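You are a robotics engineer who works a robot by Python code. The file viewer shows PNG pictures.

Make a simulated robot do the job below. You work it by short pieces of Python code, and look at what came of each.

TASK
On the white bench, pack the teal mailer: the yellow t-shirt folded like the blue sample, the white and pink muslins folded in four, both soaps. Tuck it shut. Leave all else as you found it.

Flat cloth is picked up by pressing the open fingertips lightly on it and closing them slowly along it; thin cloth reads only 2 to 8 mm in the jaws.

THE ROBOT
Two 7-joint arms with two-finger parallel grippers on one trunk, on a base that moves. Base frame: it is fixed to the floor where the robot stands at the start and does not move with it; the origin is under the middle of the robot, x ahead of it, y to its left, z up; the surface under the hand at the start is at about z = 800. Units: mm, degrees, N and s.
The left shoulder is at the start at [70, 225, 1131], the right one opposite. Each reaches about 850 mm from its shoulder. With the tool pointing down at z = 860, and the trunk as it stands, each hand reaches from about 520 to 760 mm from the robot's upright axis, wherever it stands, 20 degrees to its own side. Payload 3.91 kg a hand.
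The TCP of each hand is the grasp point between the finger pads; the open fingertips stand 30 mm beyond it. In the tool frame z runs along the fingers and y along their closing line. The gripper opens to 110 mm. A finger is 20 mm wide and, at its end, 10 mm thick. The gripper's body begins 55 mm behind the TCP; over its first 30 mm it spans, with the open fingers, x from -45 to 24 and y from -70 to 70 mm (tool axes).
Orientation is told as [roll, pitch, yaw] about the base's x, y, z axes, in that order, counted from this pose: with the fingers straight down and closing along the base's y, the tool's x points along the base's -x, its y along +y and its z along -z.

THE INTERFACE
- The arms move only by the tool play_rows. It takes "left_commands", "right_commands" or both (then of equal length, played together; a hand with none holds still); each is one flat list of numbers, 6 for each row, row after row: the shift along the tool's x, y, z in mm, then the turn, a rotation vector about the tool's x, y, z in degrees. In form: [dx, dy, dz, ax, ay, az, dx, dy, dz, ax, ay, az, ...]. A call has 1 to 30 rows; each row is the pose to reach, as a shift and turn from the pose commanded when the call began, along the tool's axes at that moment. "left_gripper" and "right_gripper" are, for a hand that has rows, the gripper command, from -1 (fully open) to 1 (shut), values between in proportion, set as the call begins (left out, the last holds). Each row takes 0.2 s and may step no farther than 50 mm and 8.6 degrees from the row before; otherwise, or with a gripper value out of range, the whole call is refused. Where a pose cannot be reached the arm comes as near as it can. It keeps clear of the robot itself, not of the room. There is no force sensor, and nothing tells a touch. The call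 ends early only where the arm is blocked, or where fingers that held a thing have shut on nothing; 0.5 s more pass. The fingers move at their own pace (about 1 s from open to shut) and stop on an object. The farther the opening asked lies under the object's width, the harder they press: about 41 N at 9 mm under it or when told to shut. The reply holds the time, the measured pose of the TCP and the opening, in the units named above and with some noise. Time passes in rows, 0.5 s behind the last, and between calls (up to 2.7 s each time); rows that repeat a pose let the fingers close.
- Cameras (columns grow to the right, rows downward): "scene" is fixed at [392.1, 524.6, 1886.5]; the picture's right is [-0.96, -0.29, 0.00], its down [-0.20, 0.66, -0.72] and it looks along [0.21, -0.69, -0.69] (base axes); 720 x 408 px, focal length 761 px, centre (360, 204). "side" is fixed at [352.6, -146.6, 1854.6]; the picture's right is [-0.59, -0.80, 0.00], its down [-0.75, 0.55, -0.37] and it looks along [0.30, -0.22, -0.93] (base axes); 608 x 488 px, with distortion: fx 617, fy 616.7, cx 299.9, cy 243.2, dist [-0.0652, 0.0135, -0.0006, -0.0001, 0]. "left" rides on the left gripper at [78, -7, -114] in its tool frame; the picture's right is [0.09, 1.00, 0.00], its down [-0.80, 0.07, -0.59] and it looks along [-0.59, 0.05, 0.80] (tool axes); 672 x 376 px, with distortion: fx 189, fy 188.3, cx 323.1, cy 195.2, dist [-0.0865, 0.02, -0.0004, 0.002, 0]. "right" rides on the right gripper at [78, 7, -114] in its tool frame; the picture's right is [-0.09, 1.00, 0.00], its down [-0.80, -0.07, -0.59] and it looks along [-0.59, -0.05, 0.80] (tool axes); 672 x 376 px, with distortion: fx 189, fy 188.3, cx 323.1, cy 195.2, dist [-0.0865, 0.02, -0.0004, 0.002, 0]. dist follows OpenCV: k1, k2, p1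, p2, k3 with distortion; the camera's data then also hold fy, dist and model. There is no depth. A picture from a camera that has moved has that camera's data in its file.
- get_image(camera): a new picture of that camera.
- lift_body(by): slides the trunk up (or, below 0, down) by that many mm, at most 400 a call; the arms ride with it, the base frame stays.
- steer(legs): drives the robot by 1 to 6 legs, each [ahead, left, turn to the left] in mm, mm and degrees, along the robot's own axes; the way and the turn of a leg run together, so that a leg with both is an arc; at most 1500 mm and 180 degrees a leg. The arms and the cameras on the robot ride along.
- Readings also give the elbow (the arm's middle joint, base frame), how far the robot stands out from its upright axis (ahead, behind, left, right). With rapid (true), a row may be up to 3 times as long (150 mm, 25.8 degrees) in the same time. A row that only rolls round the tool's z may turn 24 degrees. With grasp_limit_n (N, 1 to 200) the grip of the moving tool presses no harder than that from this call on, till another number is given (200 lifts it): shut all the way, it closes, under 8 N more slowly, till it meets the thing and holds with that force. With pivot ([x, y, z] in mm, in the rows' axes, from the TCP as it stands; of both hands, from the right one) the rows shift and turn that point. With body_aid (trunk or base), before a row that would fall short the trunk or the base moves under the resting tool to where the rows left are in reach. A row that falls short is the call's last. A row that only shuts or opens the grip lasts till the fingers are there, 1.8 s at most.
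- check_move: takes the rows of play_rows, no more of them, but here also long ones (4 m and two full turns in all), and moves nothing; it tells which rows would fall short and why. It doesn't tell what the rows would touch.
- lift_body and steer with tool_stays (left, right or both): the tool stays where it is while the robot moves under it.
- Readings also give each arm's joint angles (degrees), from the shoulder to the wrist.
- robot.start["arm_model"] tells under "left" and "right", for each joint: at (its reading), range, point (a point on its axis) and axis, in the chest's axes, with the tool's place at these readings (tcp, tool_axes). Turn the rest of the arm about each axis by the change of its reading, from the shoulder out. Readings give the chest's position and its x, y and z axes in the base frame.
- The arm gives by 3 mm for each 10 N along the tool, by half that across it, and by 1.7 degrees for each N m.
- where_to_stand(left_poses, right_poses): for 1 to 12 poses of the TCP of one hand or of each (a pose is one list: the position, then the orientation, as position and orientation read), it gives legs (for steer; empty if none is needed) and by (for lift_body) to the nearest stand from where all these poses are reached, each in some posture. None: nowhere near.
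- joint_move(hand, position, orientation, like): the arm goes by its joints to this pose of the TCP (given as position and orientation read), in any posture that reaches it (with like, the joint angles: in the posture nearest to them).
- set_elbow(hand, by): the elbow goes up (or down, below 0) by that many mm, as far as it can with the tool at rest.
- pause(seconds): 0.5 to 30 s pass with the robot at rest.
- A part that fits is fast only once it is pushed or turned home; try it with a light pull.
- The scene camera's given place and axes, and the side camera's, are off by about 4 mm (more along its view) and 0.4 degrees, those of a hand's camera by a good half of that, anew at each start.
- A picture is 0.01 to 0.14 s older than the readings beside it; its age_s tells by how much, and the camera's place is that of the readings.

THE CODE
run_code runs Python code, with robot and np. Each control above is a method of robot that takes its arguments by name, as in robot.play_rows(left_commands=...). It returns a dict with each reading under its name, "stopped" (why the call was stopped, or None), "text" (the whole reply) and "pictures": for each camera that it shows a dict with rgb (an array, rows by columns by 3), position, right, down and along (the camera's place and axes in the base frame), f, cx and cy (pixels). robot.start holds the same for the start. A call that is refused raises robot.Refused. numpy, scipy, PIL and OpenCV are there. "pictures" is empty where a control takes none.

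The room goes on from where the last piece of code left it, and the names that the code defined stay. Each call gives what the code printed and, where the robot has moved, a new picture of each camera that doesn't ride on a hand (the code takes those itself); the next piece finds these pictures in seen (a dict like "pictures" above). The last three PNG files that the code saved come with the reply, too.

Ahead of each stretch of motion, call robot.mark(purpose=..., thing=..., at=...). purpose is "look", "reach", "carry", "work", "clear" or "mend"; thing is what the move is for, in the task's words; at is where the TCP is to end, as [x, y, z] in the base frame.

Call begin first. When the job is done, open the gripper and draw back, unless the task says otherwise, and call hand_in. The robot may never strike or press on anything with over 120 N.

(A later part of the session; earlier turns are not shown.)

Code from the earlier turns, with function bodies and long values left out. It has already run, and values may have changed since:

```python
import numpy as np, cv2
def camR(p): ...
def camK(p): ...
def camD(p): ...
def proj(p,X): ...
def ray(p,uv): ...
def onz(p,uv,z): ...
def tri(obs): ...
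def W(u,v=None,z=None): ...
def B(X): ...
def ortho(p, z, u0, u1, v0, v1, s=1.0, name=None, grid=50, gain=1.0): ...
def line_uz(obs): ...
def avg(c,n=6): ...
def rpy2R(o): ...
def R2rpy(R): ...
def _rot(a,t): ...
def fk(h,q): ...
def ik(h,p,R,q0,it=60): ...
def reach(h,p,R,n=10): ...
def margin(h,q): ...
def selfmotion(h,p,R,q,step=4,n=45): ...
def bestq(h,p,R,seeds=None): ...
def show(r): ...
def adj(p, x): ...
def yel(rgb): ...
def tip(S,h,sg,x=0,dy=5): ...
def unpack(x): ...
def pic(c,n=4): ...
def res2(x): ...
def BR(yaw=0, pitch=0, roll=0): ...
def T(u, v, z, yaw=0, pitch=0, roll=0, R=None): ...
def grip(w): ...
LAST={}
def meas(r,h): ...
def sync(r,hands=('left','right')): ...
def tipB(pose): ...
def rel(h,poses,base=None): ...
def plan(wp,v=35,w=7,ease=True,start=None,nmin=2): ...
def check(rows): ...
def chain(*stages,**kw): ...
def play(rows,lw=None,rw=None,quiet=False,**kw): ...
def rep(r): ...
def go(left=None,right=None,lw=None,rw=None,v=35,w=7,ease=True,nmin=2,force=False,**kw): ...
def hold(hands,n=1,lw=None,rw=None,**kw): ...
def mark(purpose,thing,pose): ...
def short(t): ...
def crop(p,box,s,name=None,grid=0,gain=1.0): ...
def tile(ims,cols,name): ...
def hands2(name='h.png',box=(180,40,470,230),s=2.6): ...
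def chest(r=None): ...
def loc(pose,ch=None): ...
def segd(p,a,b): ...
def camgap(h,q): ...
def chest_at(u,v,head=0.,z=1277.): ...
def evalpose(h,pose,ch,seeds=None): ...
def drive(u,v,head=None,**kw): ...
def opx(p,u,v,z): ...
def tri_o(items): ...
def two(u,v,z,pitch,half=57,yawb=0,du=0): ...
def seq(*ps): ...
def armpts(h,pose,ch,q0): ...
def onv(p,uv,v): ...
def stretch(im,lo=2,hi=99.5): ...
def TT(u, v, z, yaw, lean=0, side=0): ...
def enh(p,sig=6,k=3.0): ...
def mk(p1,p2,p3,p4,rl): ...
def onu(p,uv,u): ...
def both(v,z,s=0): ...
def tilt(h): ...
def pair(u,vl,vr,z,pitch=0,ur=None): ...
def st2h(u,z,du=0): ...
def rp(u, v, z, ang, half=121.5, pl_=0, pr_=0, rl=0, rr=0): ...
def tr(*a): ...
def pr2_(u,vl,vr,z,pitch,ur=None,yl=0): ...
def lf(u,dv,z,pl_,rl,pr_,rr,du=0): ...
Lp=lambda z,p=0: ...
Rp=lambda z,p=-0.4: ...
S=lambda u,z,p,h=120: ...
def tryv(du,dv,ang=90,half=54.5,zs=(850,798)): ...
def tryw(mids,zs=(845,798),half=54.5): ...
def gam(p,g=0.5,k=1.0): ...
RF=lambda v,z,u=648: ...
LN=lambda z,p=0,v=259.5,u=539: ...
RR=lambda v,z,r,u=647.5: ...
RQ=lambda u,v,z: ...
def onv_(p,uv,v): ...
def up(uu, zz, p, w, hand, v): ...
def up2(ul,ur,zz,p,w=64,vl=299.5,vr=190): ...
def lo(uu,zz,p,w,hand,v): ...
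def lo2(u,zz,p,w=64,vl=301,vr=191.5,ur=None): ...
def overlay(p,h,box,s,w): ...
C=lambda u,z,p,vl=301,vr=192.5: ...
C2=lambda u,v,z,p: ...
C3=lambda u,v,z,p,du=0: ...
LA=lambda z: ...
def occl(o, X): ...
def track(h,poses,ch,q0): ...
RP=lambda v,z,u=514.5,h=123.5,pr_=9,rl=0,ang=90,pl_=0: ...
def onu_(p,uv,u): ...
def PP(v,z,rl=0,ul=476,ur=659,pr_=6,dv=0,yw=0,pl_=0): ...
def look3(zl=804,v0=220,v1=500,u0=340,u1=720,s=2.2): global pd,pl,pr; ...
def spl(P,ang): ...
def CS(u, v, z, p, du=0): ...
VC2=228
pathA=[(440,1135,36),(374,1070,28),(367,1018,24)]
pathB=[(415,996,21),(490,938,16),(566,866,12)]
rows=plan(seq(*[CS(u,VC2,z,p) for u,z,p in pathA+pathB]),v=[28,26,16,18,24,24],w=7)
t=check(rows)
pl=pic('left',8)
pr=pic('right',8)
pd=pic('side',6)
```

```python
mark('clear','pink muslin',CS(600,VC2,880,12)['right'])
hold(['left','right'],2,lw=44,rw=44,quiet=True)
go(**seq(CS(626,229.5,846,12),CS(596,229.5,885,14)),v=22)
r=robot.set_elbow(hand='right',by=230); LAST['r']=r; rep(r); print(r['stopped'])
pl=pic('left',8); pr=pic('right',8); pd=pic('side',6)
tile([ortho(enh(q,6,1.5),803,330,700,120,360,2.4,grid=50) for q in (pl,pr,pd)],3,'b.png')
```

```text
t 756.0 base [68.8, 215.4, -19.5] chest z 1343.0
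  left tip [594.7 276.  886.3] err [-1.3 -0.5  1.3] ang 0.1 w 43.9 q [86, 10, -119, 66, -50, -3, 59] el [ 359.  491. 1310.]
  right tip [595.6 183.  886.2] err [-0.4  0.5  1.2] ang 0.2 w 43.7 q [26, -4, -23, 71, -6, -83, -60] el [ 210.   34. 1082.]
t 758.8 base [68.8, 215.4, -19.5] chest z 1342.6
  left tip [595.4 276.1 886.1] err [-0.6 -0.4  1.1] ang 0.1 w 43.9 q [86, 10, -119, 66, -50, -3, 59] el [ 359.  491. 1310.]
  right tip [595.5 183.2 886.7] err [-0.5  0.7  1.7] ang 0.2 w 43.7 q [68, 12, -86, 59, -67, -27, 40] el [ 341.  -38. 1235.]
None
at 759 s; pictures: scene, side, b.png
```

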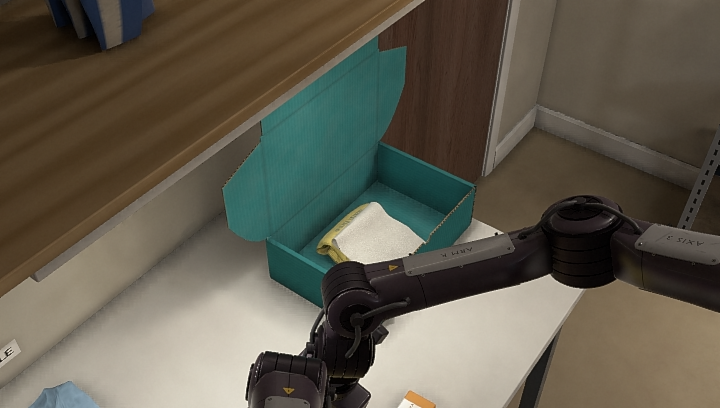

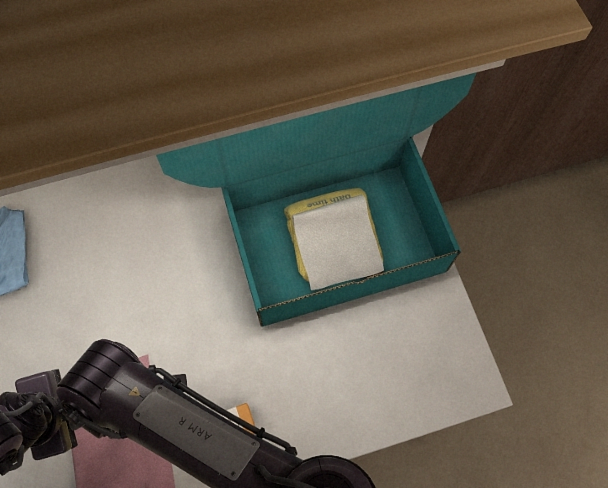

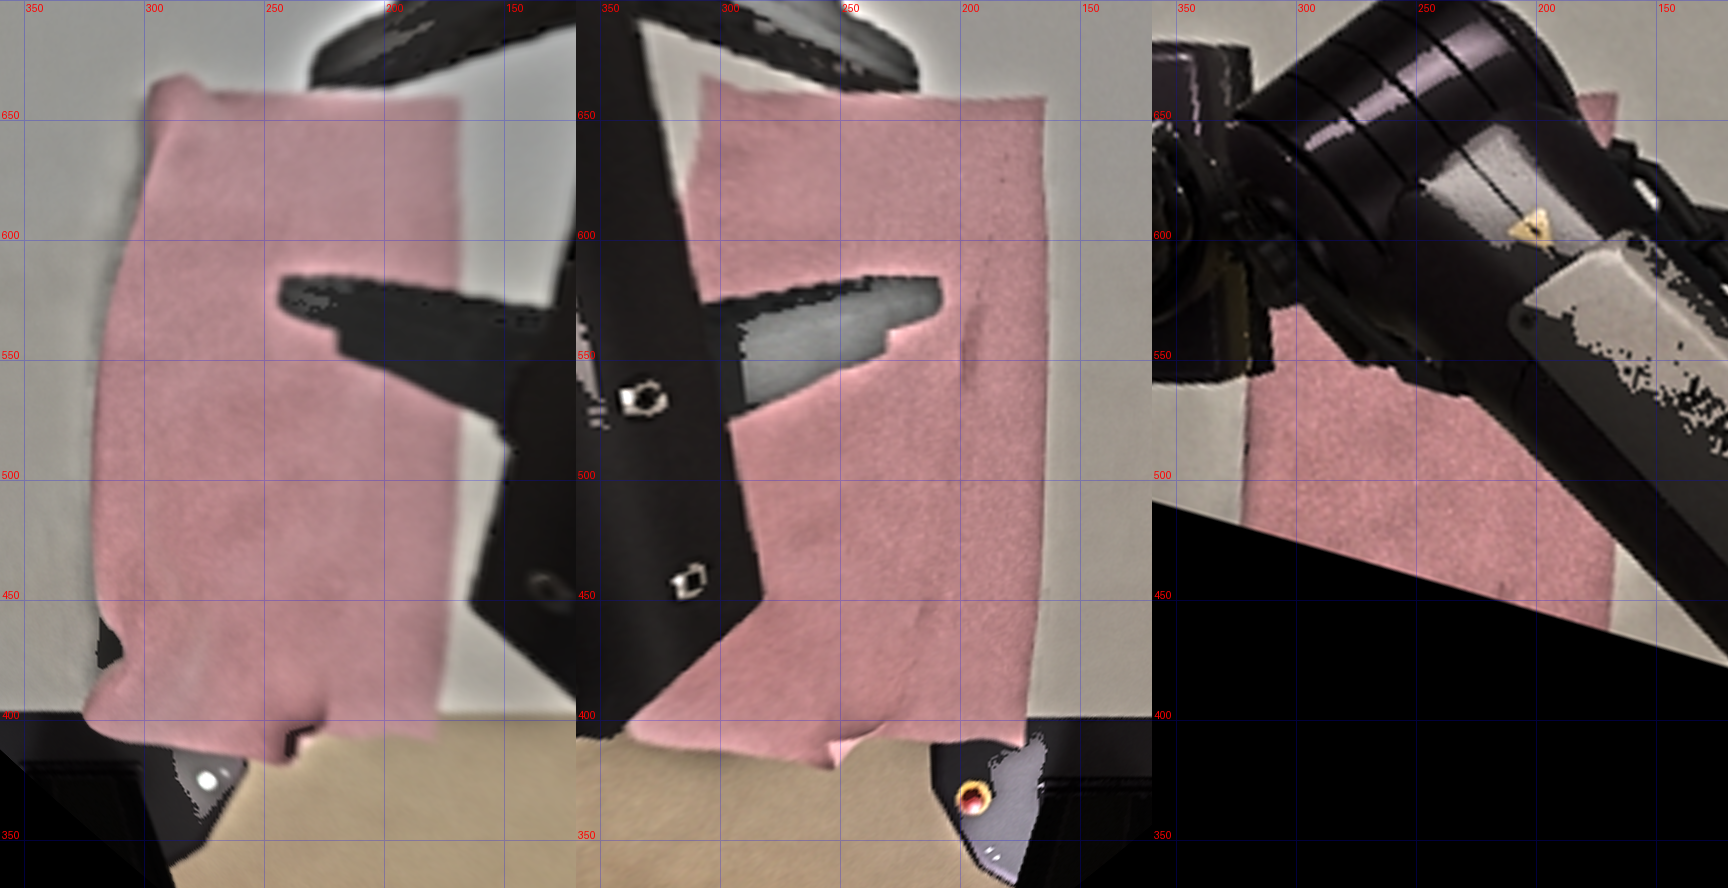

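```python
Rpre=lo(348,790,64,46,'right',238)
Lpre=T(424,171,835,yaw=-90,pitch=-12)
Ls=[T(560,280,895,yaw=-90,pitch=8),T(510,262,895,yaw=-90,pitch=0),T(460,215,875,yaw=-90,pitch=-8),Lpre]
Rs=[T(470,175,893,yaw=90,pitch=30),T(378,205,868,yaw=90,pitch=52),T(354,232,828,yaw=90,pitch=63),Rpre]
rows=plan({'left':Ls,'right':Rs},v=34,w=7.5); print(len(rows['left']),check(rows))
print([round(np.linalg.norm(tipB(a)-tipB(b))) for a,b in zip(rows['left'],rows['right'])])
```

```text
13 every row is in reach
[97, 106, 118, 129, 141, 148, 150, 147, 134, 120, 107, 99, 97]
at 759 s; pictures: scene, side
```

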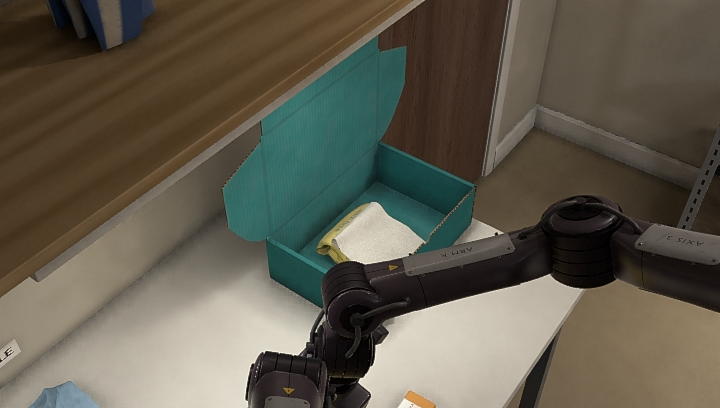

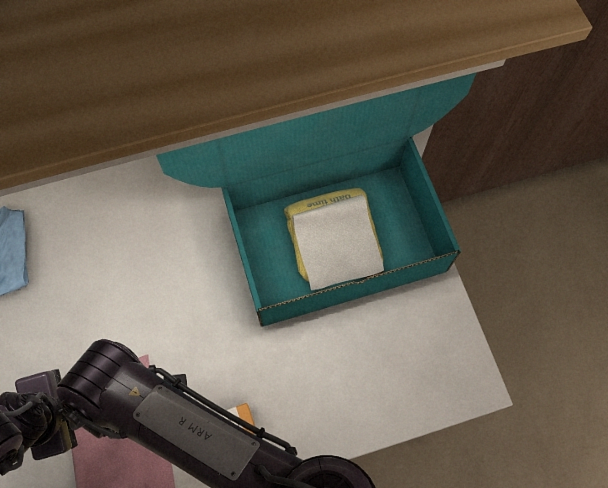

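```python
mark('mend','pink muslin',Rpre)
play(rows,lw=0,rw=46,grasp_limit_n=200)
pl=pic('left',12); pr=pic('right',12)
tile([crop(pl,(220,20,400,200),5,grid=20,gain=1.05),crop(pr,(240,70,400,225),5.6,grid=20,gain=1.1)],2,'a.png')
ortho(enh(pl,6,1.5),805,350,520,140,350,4.4,'b.png',grid=20)
```

```text
t 762.0 base [68.8, 215.4, -19.5] chest z 1342.7
  left tip [423.1 170.3 836.1] err [-0.9 -0.7  1.1] ang 0.5 w 0.0 q [76, -9, -117, 54, -66, 12, 67] el [ 344.  388. 1261.]
  right tip [356.6 238.3 811.5] err [-1.5  0.3  0.8] ang 0.2 w 46.8 q [55, -3, -140, 87, -27, -97, 76] el [ 300.   35. 1160.]
at 762 s; pictures: scene, side, a.png, b.png
```

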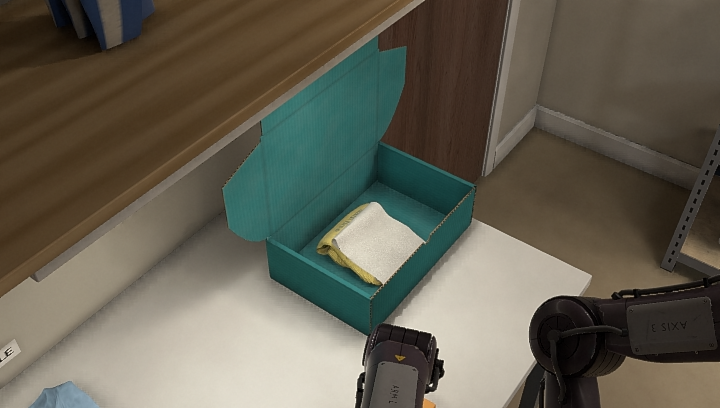

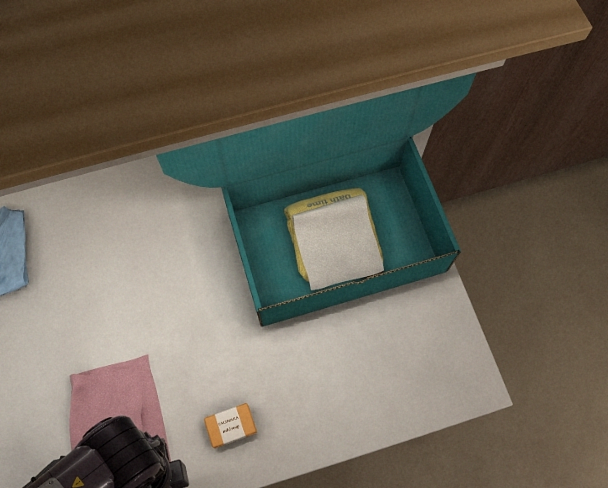

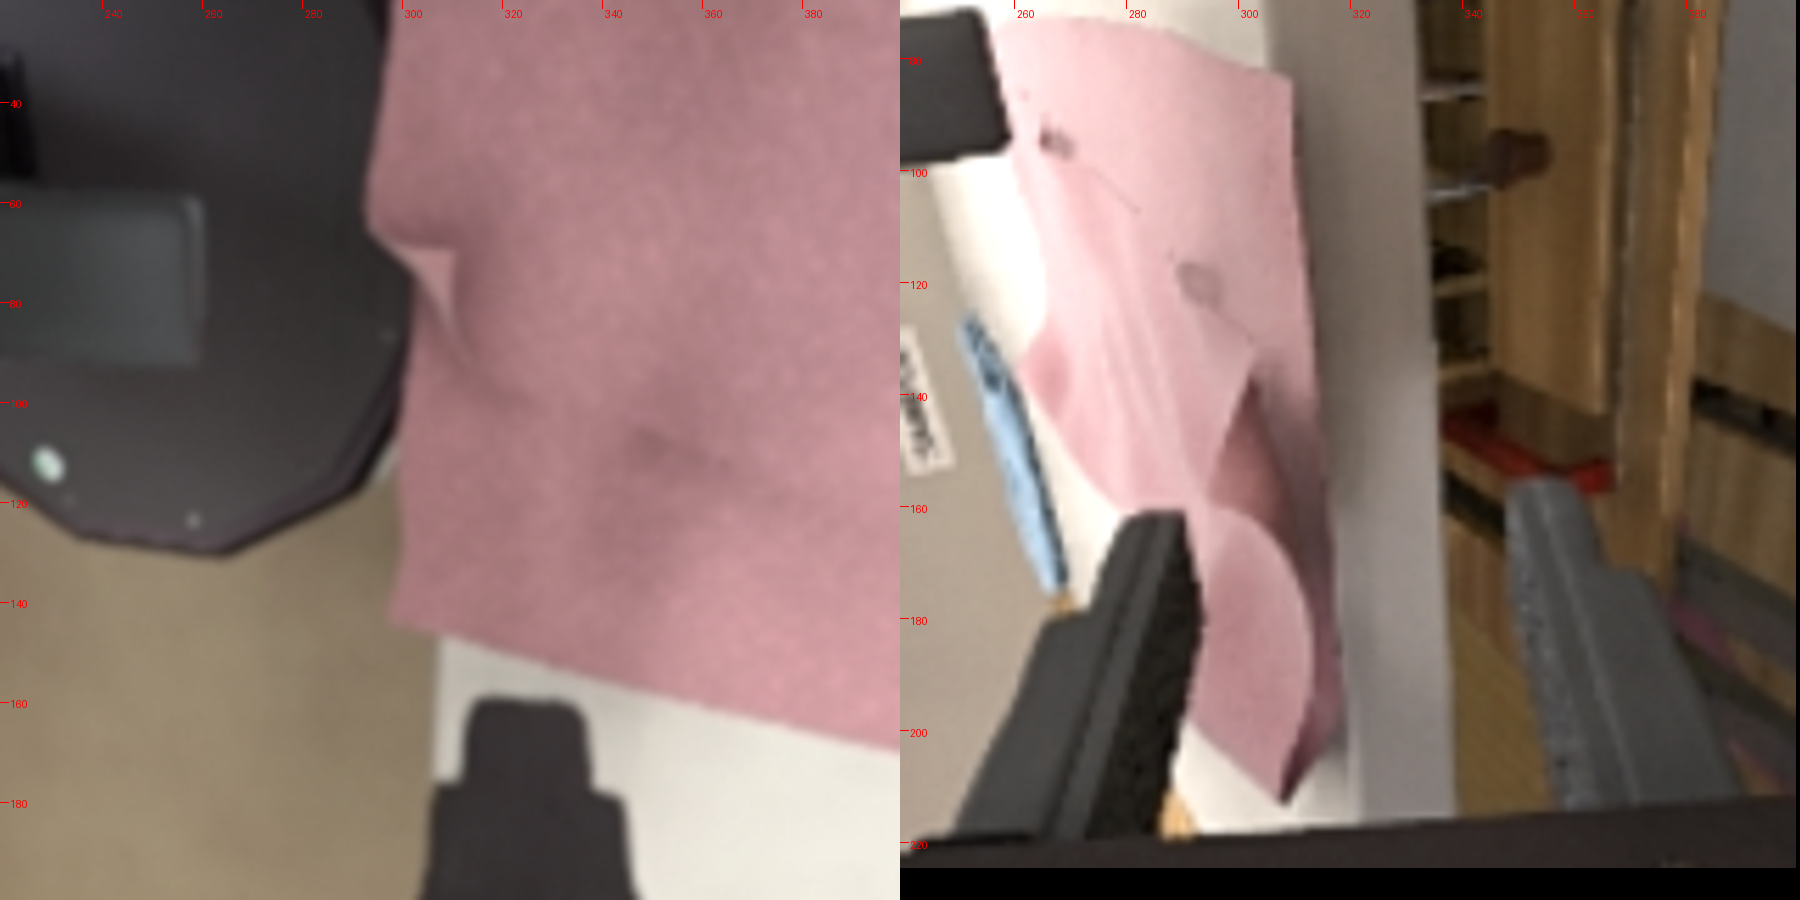

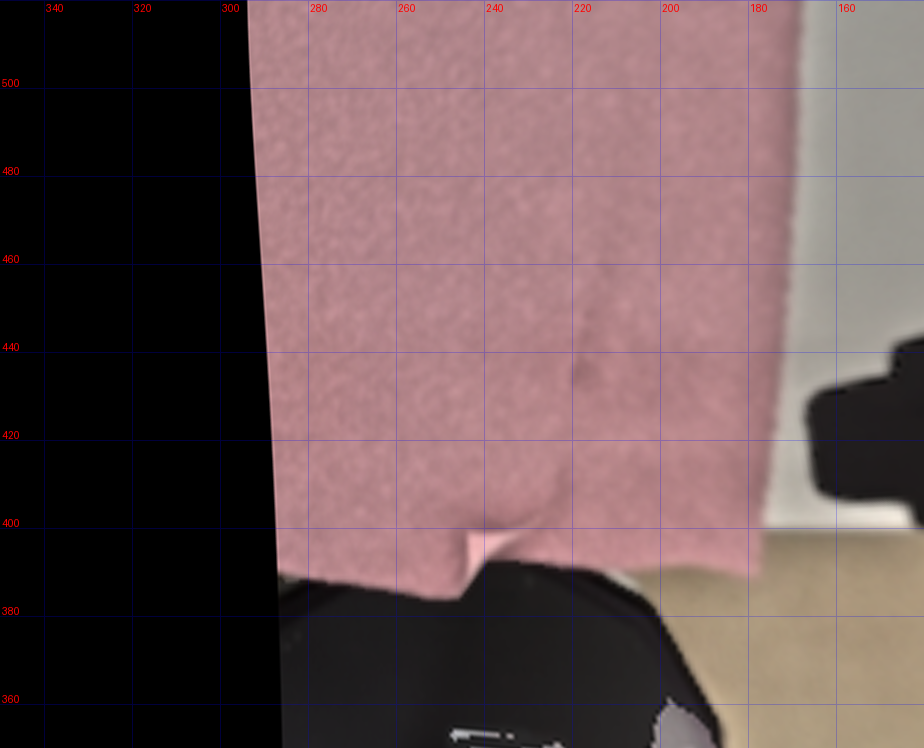

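```python
tr((pl,(310,69)),(pr,(294,158)))
for uv in ((308,166),(312,175),(313,185)): tr((pl,(293,64)),(pr,uv))
tr((pl,(320,98)),(pr,(302,132)))
tr((pl,(297,143.5)),(pr,(309,84)))
for X in ((385,246,806),(385,246,812),(384,250,815),(388,280,806),(391,240,803)):
    print(X,proj(pl,W(*X)).round(1),proj(pr,W(*X)).round(1))
crop(enh(pr,6,2),(275,115,335,220),9,'a.png',grid=10)
```

```text
[403. 243. 820.] [1.7, 1.7] from hand 46
[387. 246. 812.] [0.3, 0.3] from hand 30
[383. 250. 810.] [4.5, 4.5] from hand 28
[381. 255. 812.] [9.5, 9.5] from hand 28
[409. 221. 805.] [2.2, 2.2] from hand 54
[387. 175. 800.] [1.1, 1.1] from hand 70
(385, 246, 806) [293.8  64.8] [313.9 164.9]
(385, 246, 812) [291.3  64.9] [308.5 166.6]
(384, 250, 815) [288.8  58.8] [306.6 171.3]
(388, 280, 806) [298.5  11.7] [316.4 190.9]
(391, 240, 803) [301.7  73.6] [313.5 156.6]
at 762 s; pictures: a.png
```

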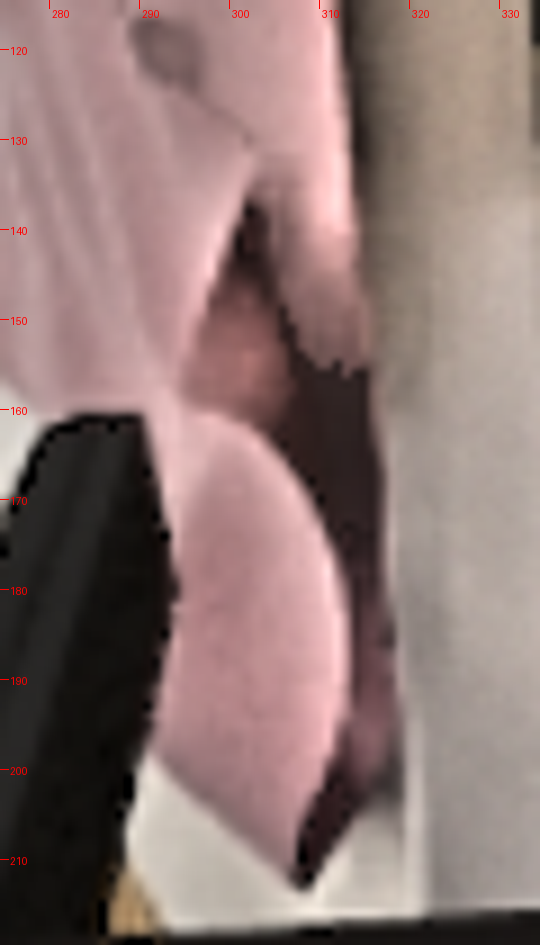

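```python
Lh=T(401,238.5,832,yaw=-53,pitch=-8,roll=-6)
Rw=lo(332,788,64,46,'right',188)
mark('mend','pink muslin',Lh)
go(left=[T(418,205,850,yaw=-72,pitch=-10,roll=-3),Lh],right=[lo(338,789,64,46,'right',215),Rw],lw=30,v=22,w=7.5)
pl=pic('left',12); pr=pic('right',12)
tile([crop(pl,(240,80,420,225),5,grid=20,gain=1.1),crop(pr,(220,80,400,225),5,grid=20,gain=1.1)],2,'a.png')
for X in ((403,243,820),(387,246,812),(409,221,805)): print(X,proj(pl,W(*X)).round(1),proj(pr,W(*X)).round(1))
```

```text
t 764.0 base [68.8, 215.4, -19.5] chest z 1343.7
  left tip [399.8 238.6 833. ] err [-1.2  0.1  1. ] ang 0.2 w 29.9 q [72, 14, -108, 80, -63, -4, 101] el [ 341.  511. 1245.]
  right tip [340.9 188.  809.6] err [-1.1  0.   0.9] ang 0.1 w 46.8 q [57, 0, -146, 93, -25, -100, 81] el [ 307.   14. 1167.]
(403, 243, 820) [331.4 162.4] [296.2 191.6]
(387, 246, 812) [322.2 145.2] [307.1 197.9]
(409, 221, 805) [323.3 173. ] [302.8 171.1]
at 764 s; pictures: scene, side, a.png
```

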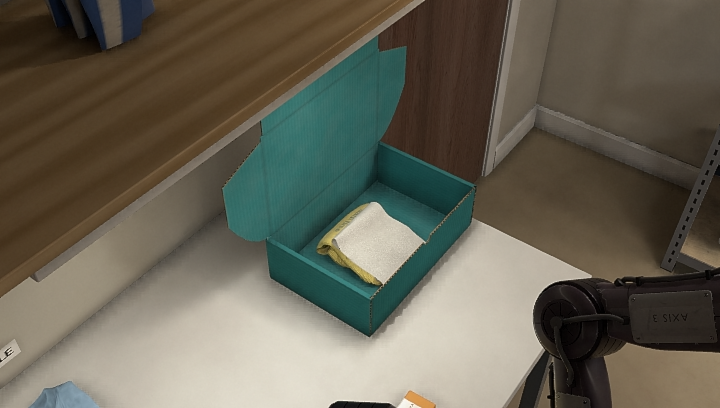

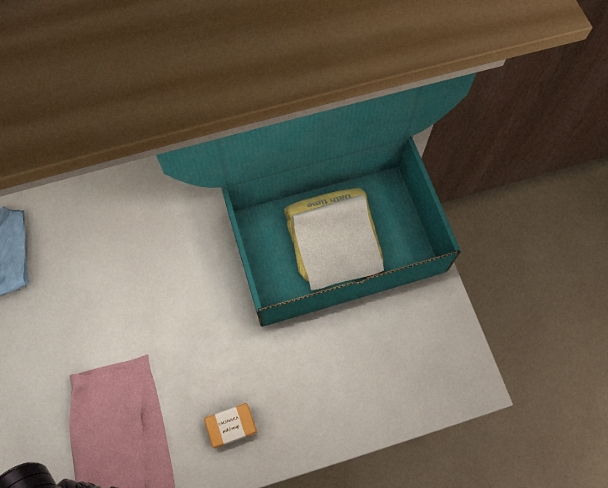

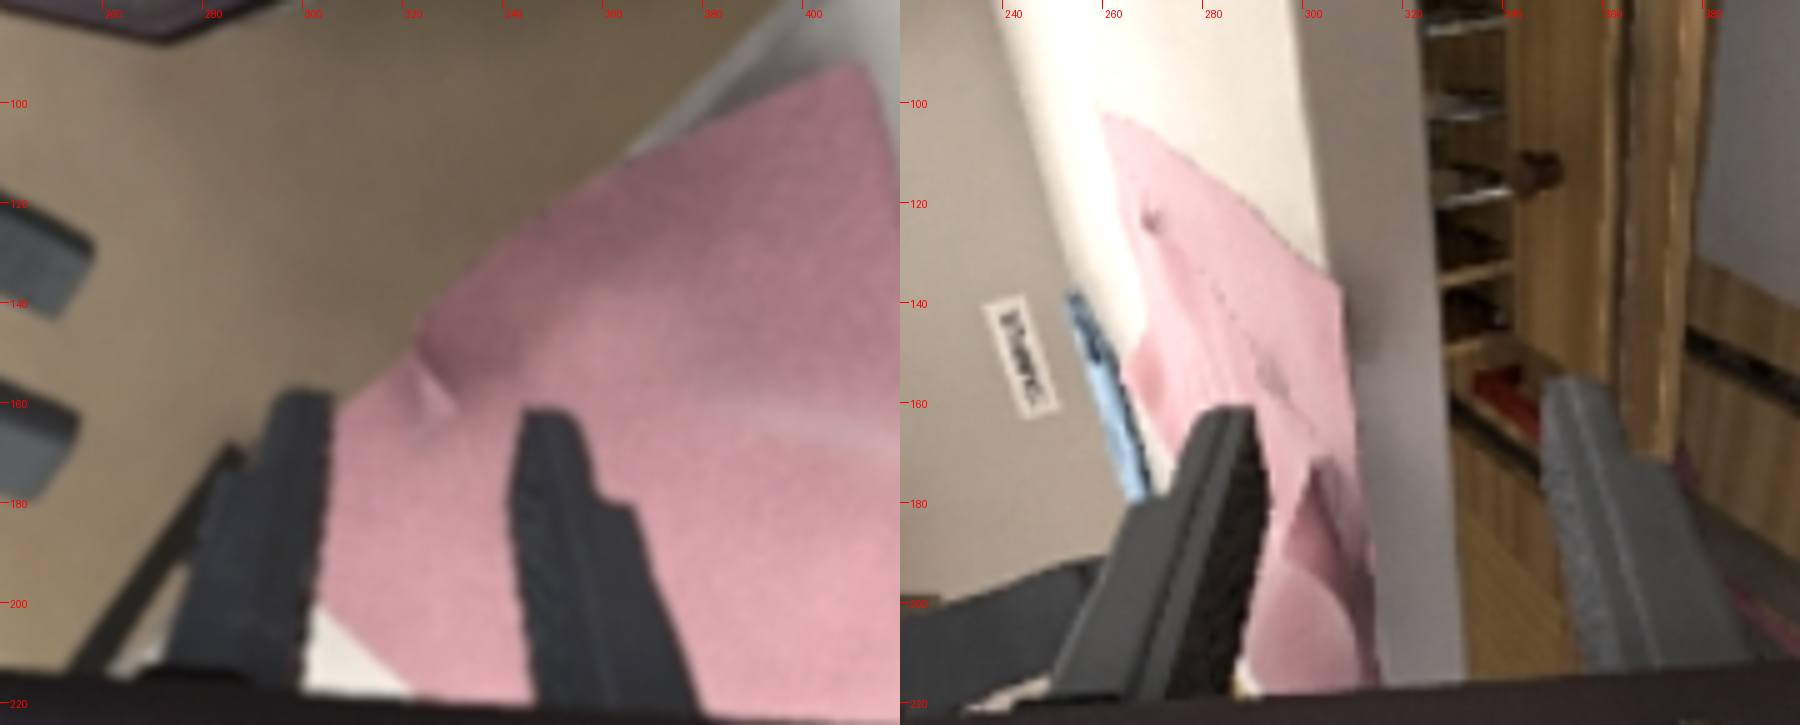

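```python
Lg=T(400.5,238,807.5,yaw=-53,pitch=-8,roll=-6)
mark('mend','pink muslin',Lg)
go(left=[Lg],v=10)
hold(['left'],5,lw=0,grasp_limit_n=15)
pl=pic('left',12); pr=pic('right',12)
tile([crop(pl,(240,80,420,225),5,grid=20,gain=1.1),crop(pr,(220,80,400,225),5,grid=20,gain=1.1)],2,'a.png')
```

```text
t 765.2 base [68.8, 215.4, -19.5] chest z 1343.7
  left tip [400.1 237.9 808.5] err [-0.4 -0.1  1. ] ang 0.1 w 29.9 q [69, 13, -109, 76, -61, -4, 99] el [ 338.  503. 1232.]
  right tip [340.9 188.2 809.6] err [-1.2  0.2  0.9] ang 0.1 w 46.8 q [57, 0, -146, 93, -25, -100, 81] el [ 307.   14. 1167.]
t 768.1 base [68.8, 215.4, -19.5] chest z 1343.7
  left tip [399.4 237.5 808.2] err [-1.1 -0.5  0.7] ang 0.2 w 1.9 q [69, 12, -109, 75, -61, -4, 99] el [ 337.  500. 1232.]
  right tip [340.9 188.2 809.6] err [-1.2  0.2  0.9] ang 0.1 w 46.8 q [57, 0, -146, 93, -25, -100, 81] el [ 307.   14. 1167.]
at 768 s; pictures: scene, side, a.png
```

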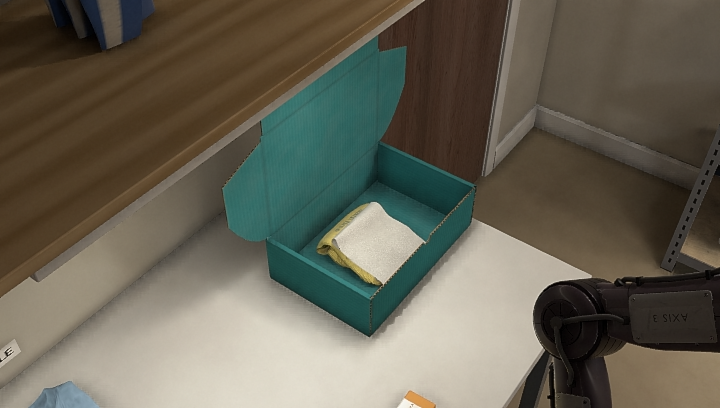

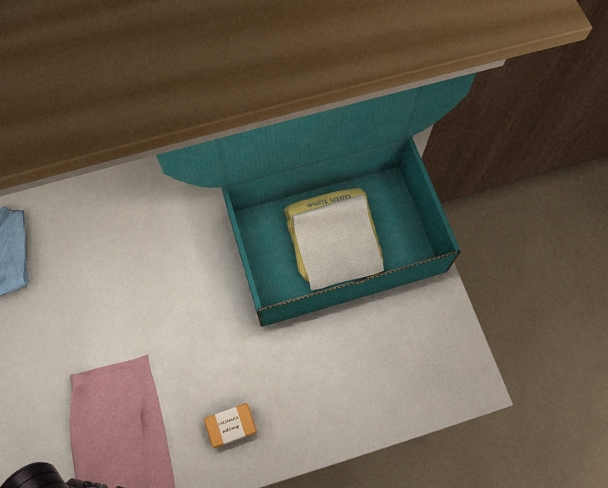

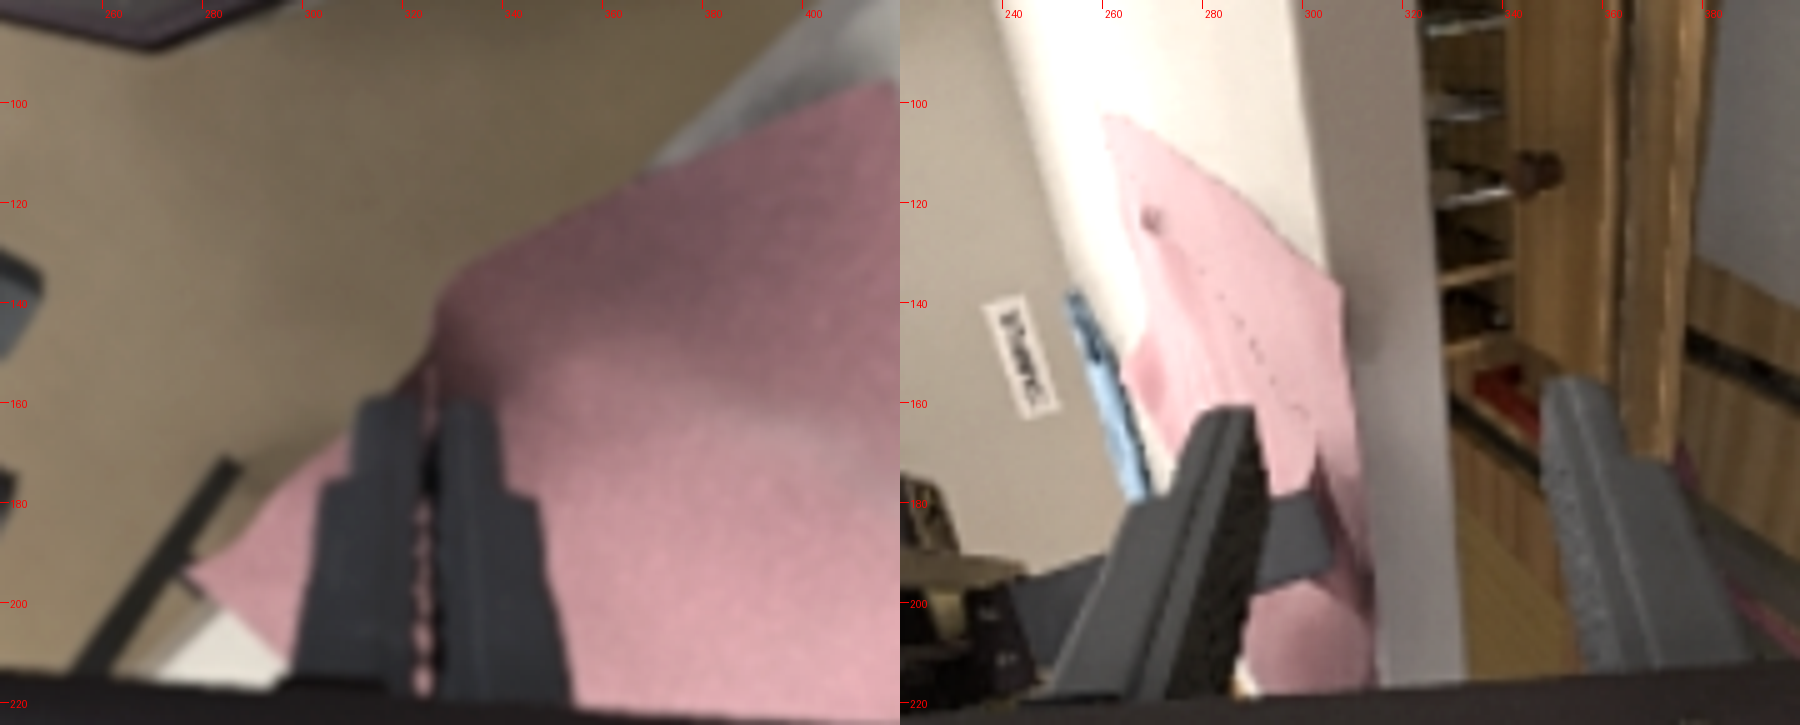

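```python
O=dict(yaw=-53,pitch=-4,roll=-3)
Ls=[T(402,232,835,**O),T(401,205,842,**O),T(398,185,822,**O)]
mark('mend','pink muslin',Ls[-1])
go(left=Ls,v=12)
pl=pic('left',12); pr=pic('right',12); pd=pic('side',8)
tile([crop(pl,(260,30,500,225),4,grid=20,gain=1.1),crop(pr,(220,80,400,225),5,grid=20,gain=1.1)],2,'a.png')
tile([ortho(enh(q,6,1.5),803,350,700,130,350,2.6,grid=50) for q in (pl,pd)],2,'b.png')
```

```text
t 770.4 base [68.8, 215.4, -19.5] chest z 1342.1
  left tip [397.  184.7 823.3] err [-1.  -0.3  1.3] ang 0.3 w 1.9 q [70, 3, -108, 73, -64, -9, 107] el [ 343.  450. 1235.]
  right tip [340.9 187.9 809.6] err [-1.2 -0.1  0.9] ang 0.1 w 46.8 q [57, 0, -145, 94, -25, -100, 80] el [ 307.   13. 1166.]
at 770 s; pictures: scene, side, a.png, b.png
```

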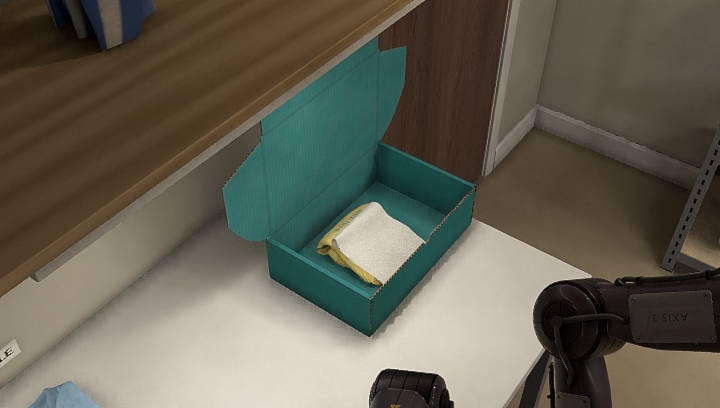

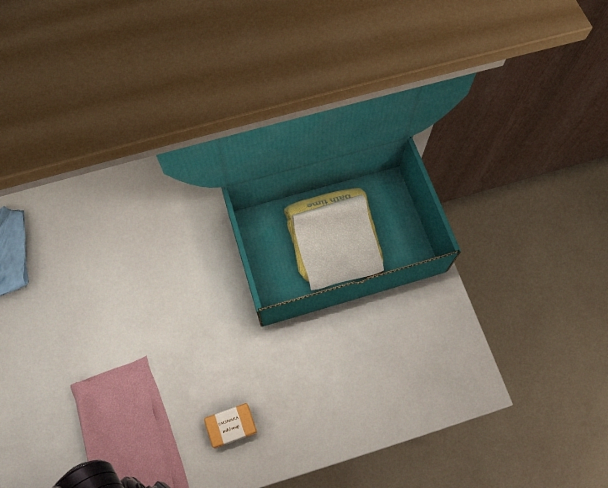

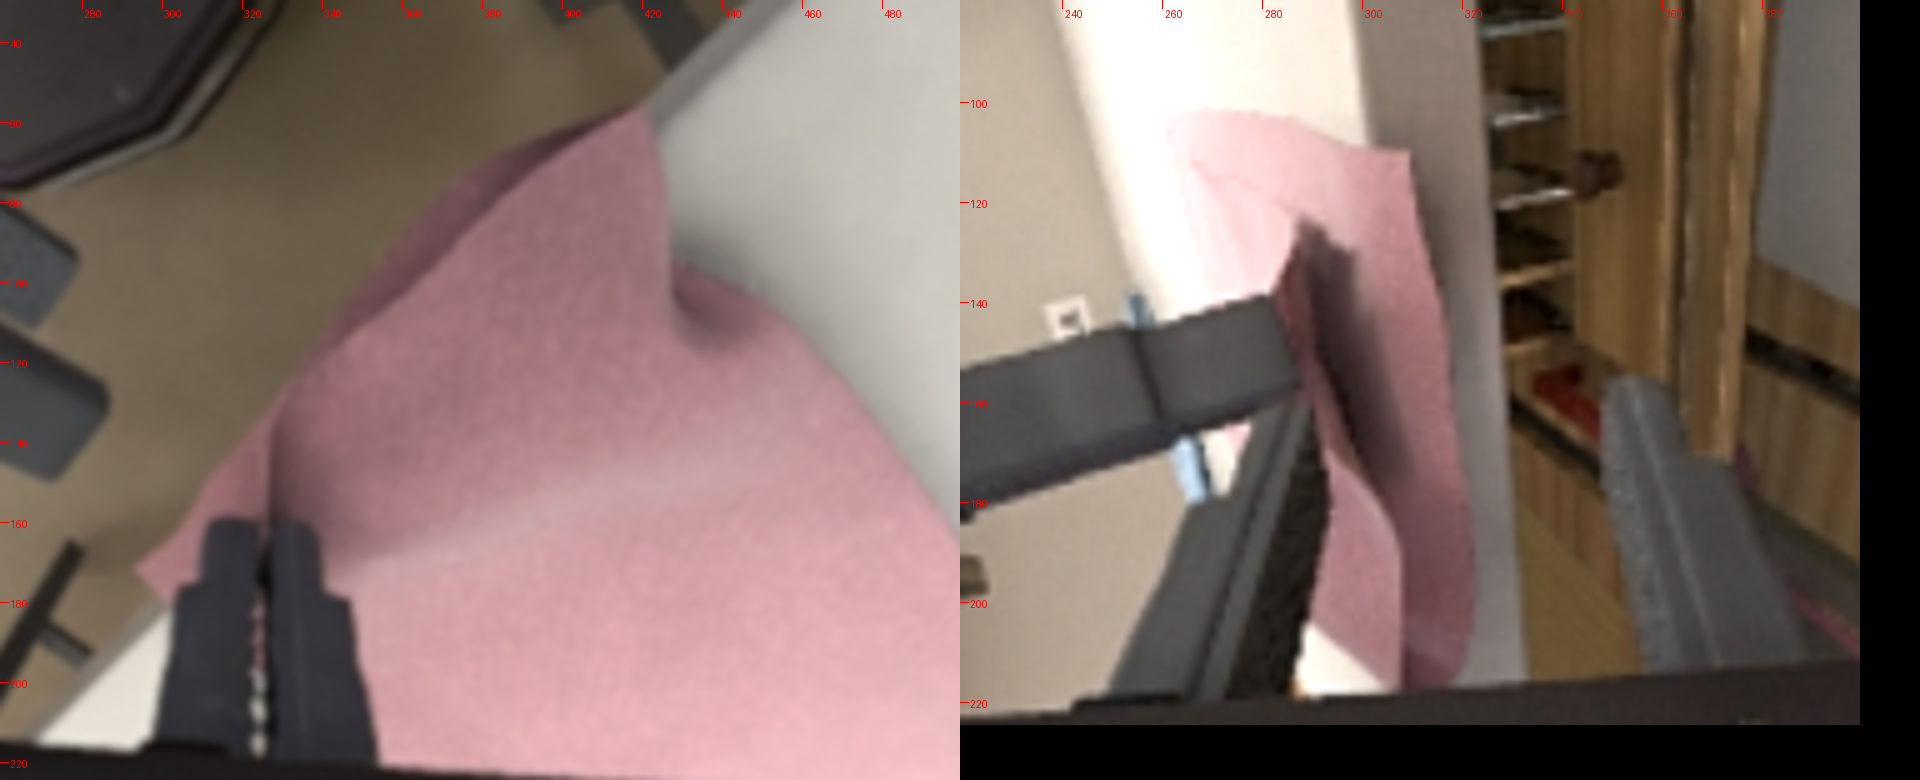

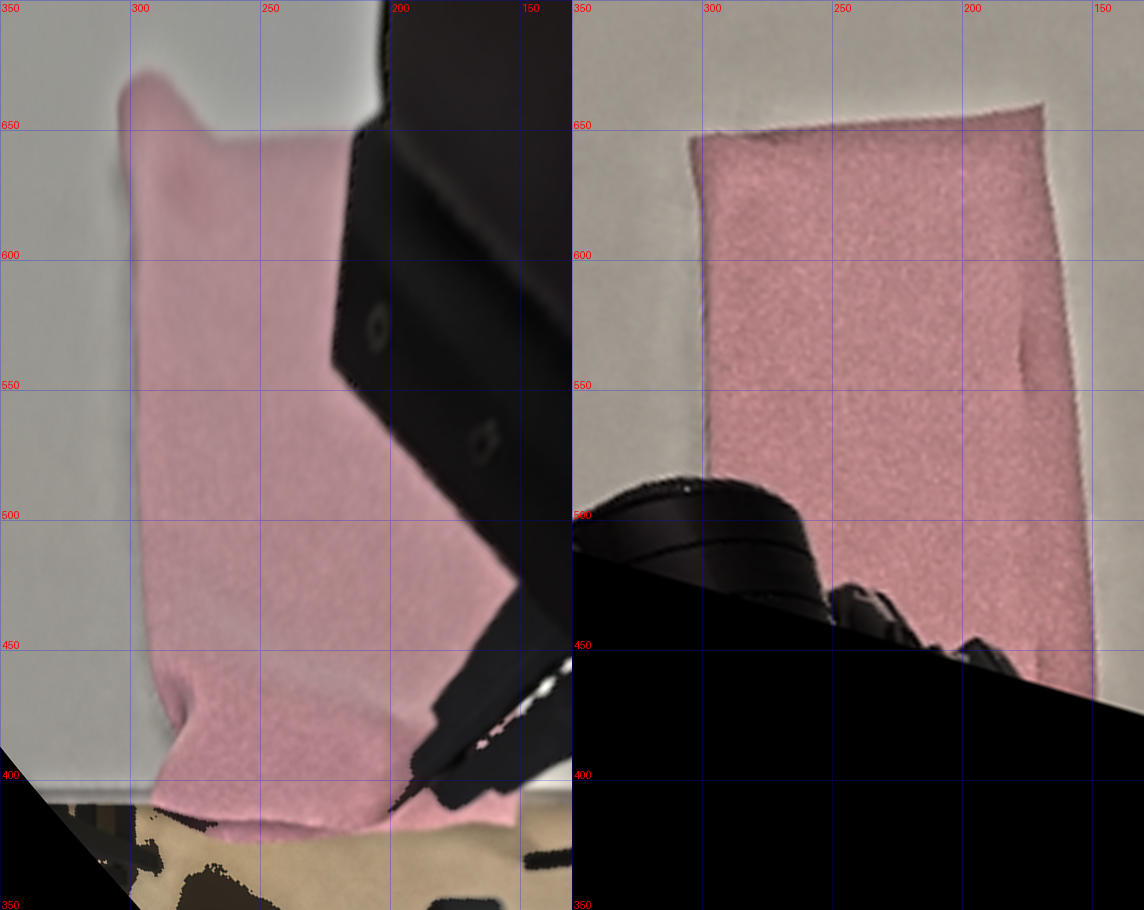

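```python
O=dict(yaw=-55,pitch=-4,roll=-3)
Ls=[T(398,178,842,**O),T(396,155,842,**O),T(393,148,820,**O)]
mark('mend','pink muslin',Ls[-1])
go(left=Ls,right=[lo(328,788,64,46,'right',v) for v in (182,165,156)],v=11)
pl=pic('left',12); pr=pic('right',12); pd=pic('side',8)
tile([crop(pl,(260,30,500,225),4,grid=20,gain=1.1),crop(pr,(220,80,400,225),5,grid=20,gain=1.1)],2,'a.png')
tile([ortho(enh(q,6,1.5),803,350,700,100,320,2.6,grid=50) for q in (pl,pd)],2,'b.png')
```

```text
t 772.9 base [68.8, 215.4, -19.5] chest z 1342.2
  left tip [392.4 147.3 820.9] err [-0.6 -0.7  0.9] ang 0.4 w 1.9 q [70, -4, -109, 67, -64, -7, 106] el [ 340.  416. 1233.]
  right tip [337.2 156.  809.4] err [-0.8 -0.   0.7] ang 0.2 w 46.8 q [58, 3, -148, 96, -30, -101, 87] el [3.11e+02 1.00e+00 1.17e+03]
at 773 s; pictures: scene, side, a.png, b.png
```

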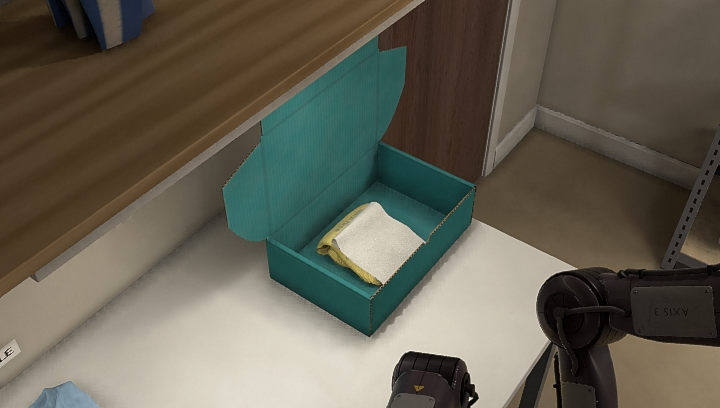

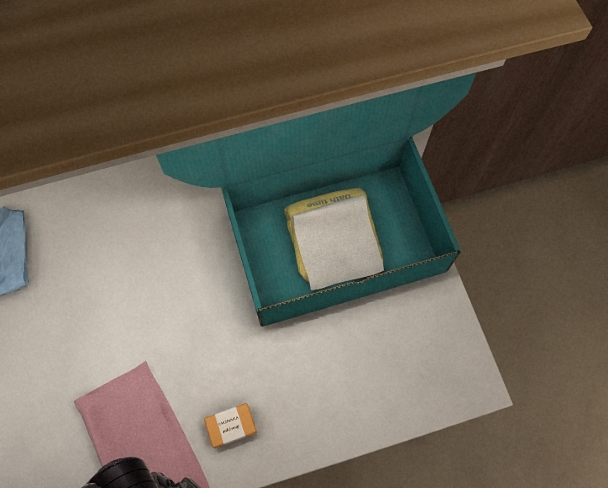

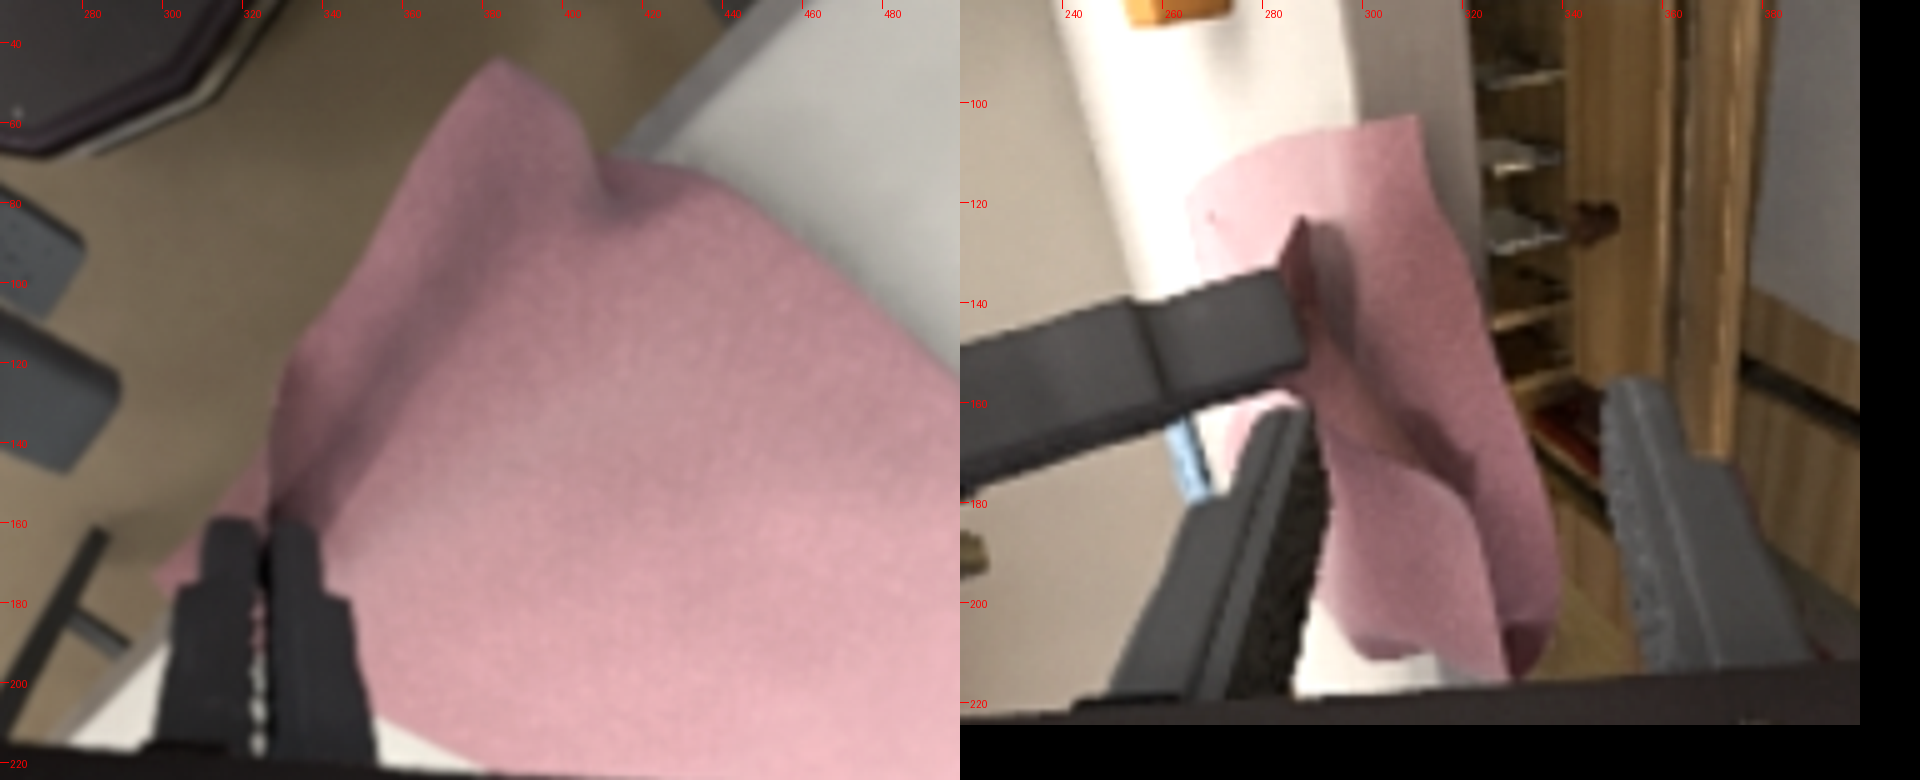

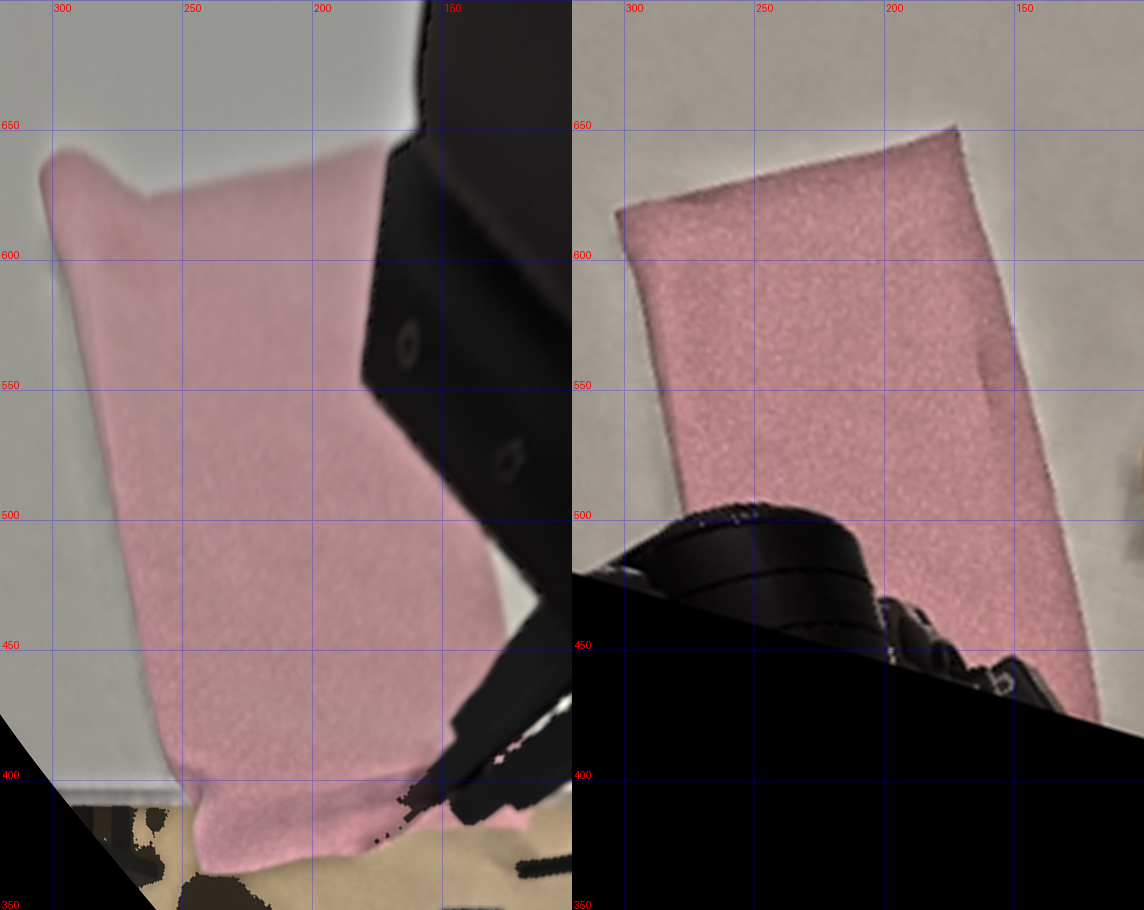

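```python
O=dict(yaw=-55,pitch=2,roll=2)
mark('clear','pink muslin',T(400,200,875,yaw=-80,pitch=15))
go(left=[T(389,142,810,**O)],v=10,quiet=True)
hold(['left'],2,lw=30,quiet=True)
go(left=[T(388,142,838,**O),T(392,190,872,yaw=-80,pitch=15)],v=22)
pl=pic('left',12); pr=pic('right',12); pd=pic('side',8)
tile([crop(pl,(240,30,480,225),4,grid=20,gain=1.1),crop(pr,(220,80,400,225),5,grid=20,gain=1.1)],2,'a.png')
tile([ortho(enh(q,6,1.5),803,340,560,90,310,4,grid=20) for q in (pl,pd)],2,'b.png')
```

```text
t 778.4 base [68.8, 215.4, -19.5] chest z 1342.8
  left tip [391.8 189.2 872.8] err [-0.2 -0.8  0.8] ang 0.3 w 29.8 q [81, 2, -116, 94, -65, -27, 102] el [ 358.  446. 1285.]
  right tip [337.5 156.5 808.8] err [-0.6  0.5  0.1] ang 0.2 w 46.8 q [58, 3, -148, 96, -30, -101, 87] el [ 310.    2. 1170.]
at 778 s; pictures: scene, side, a.png, b.png
```

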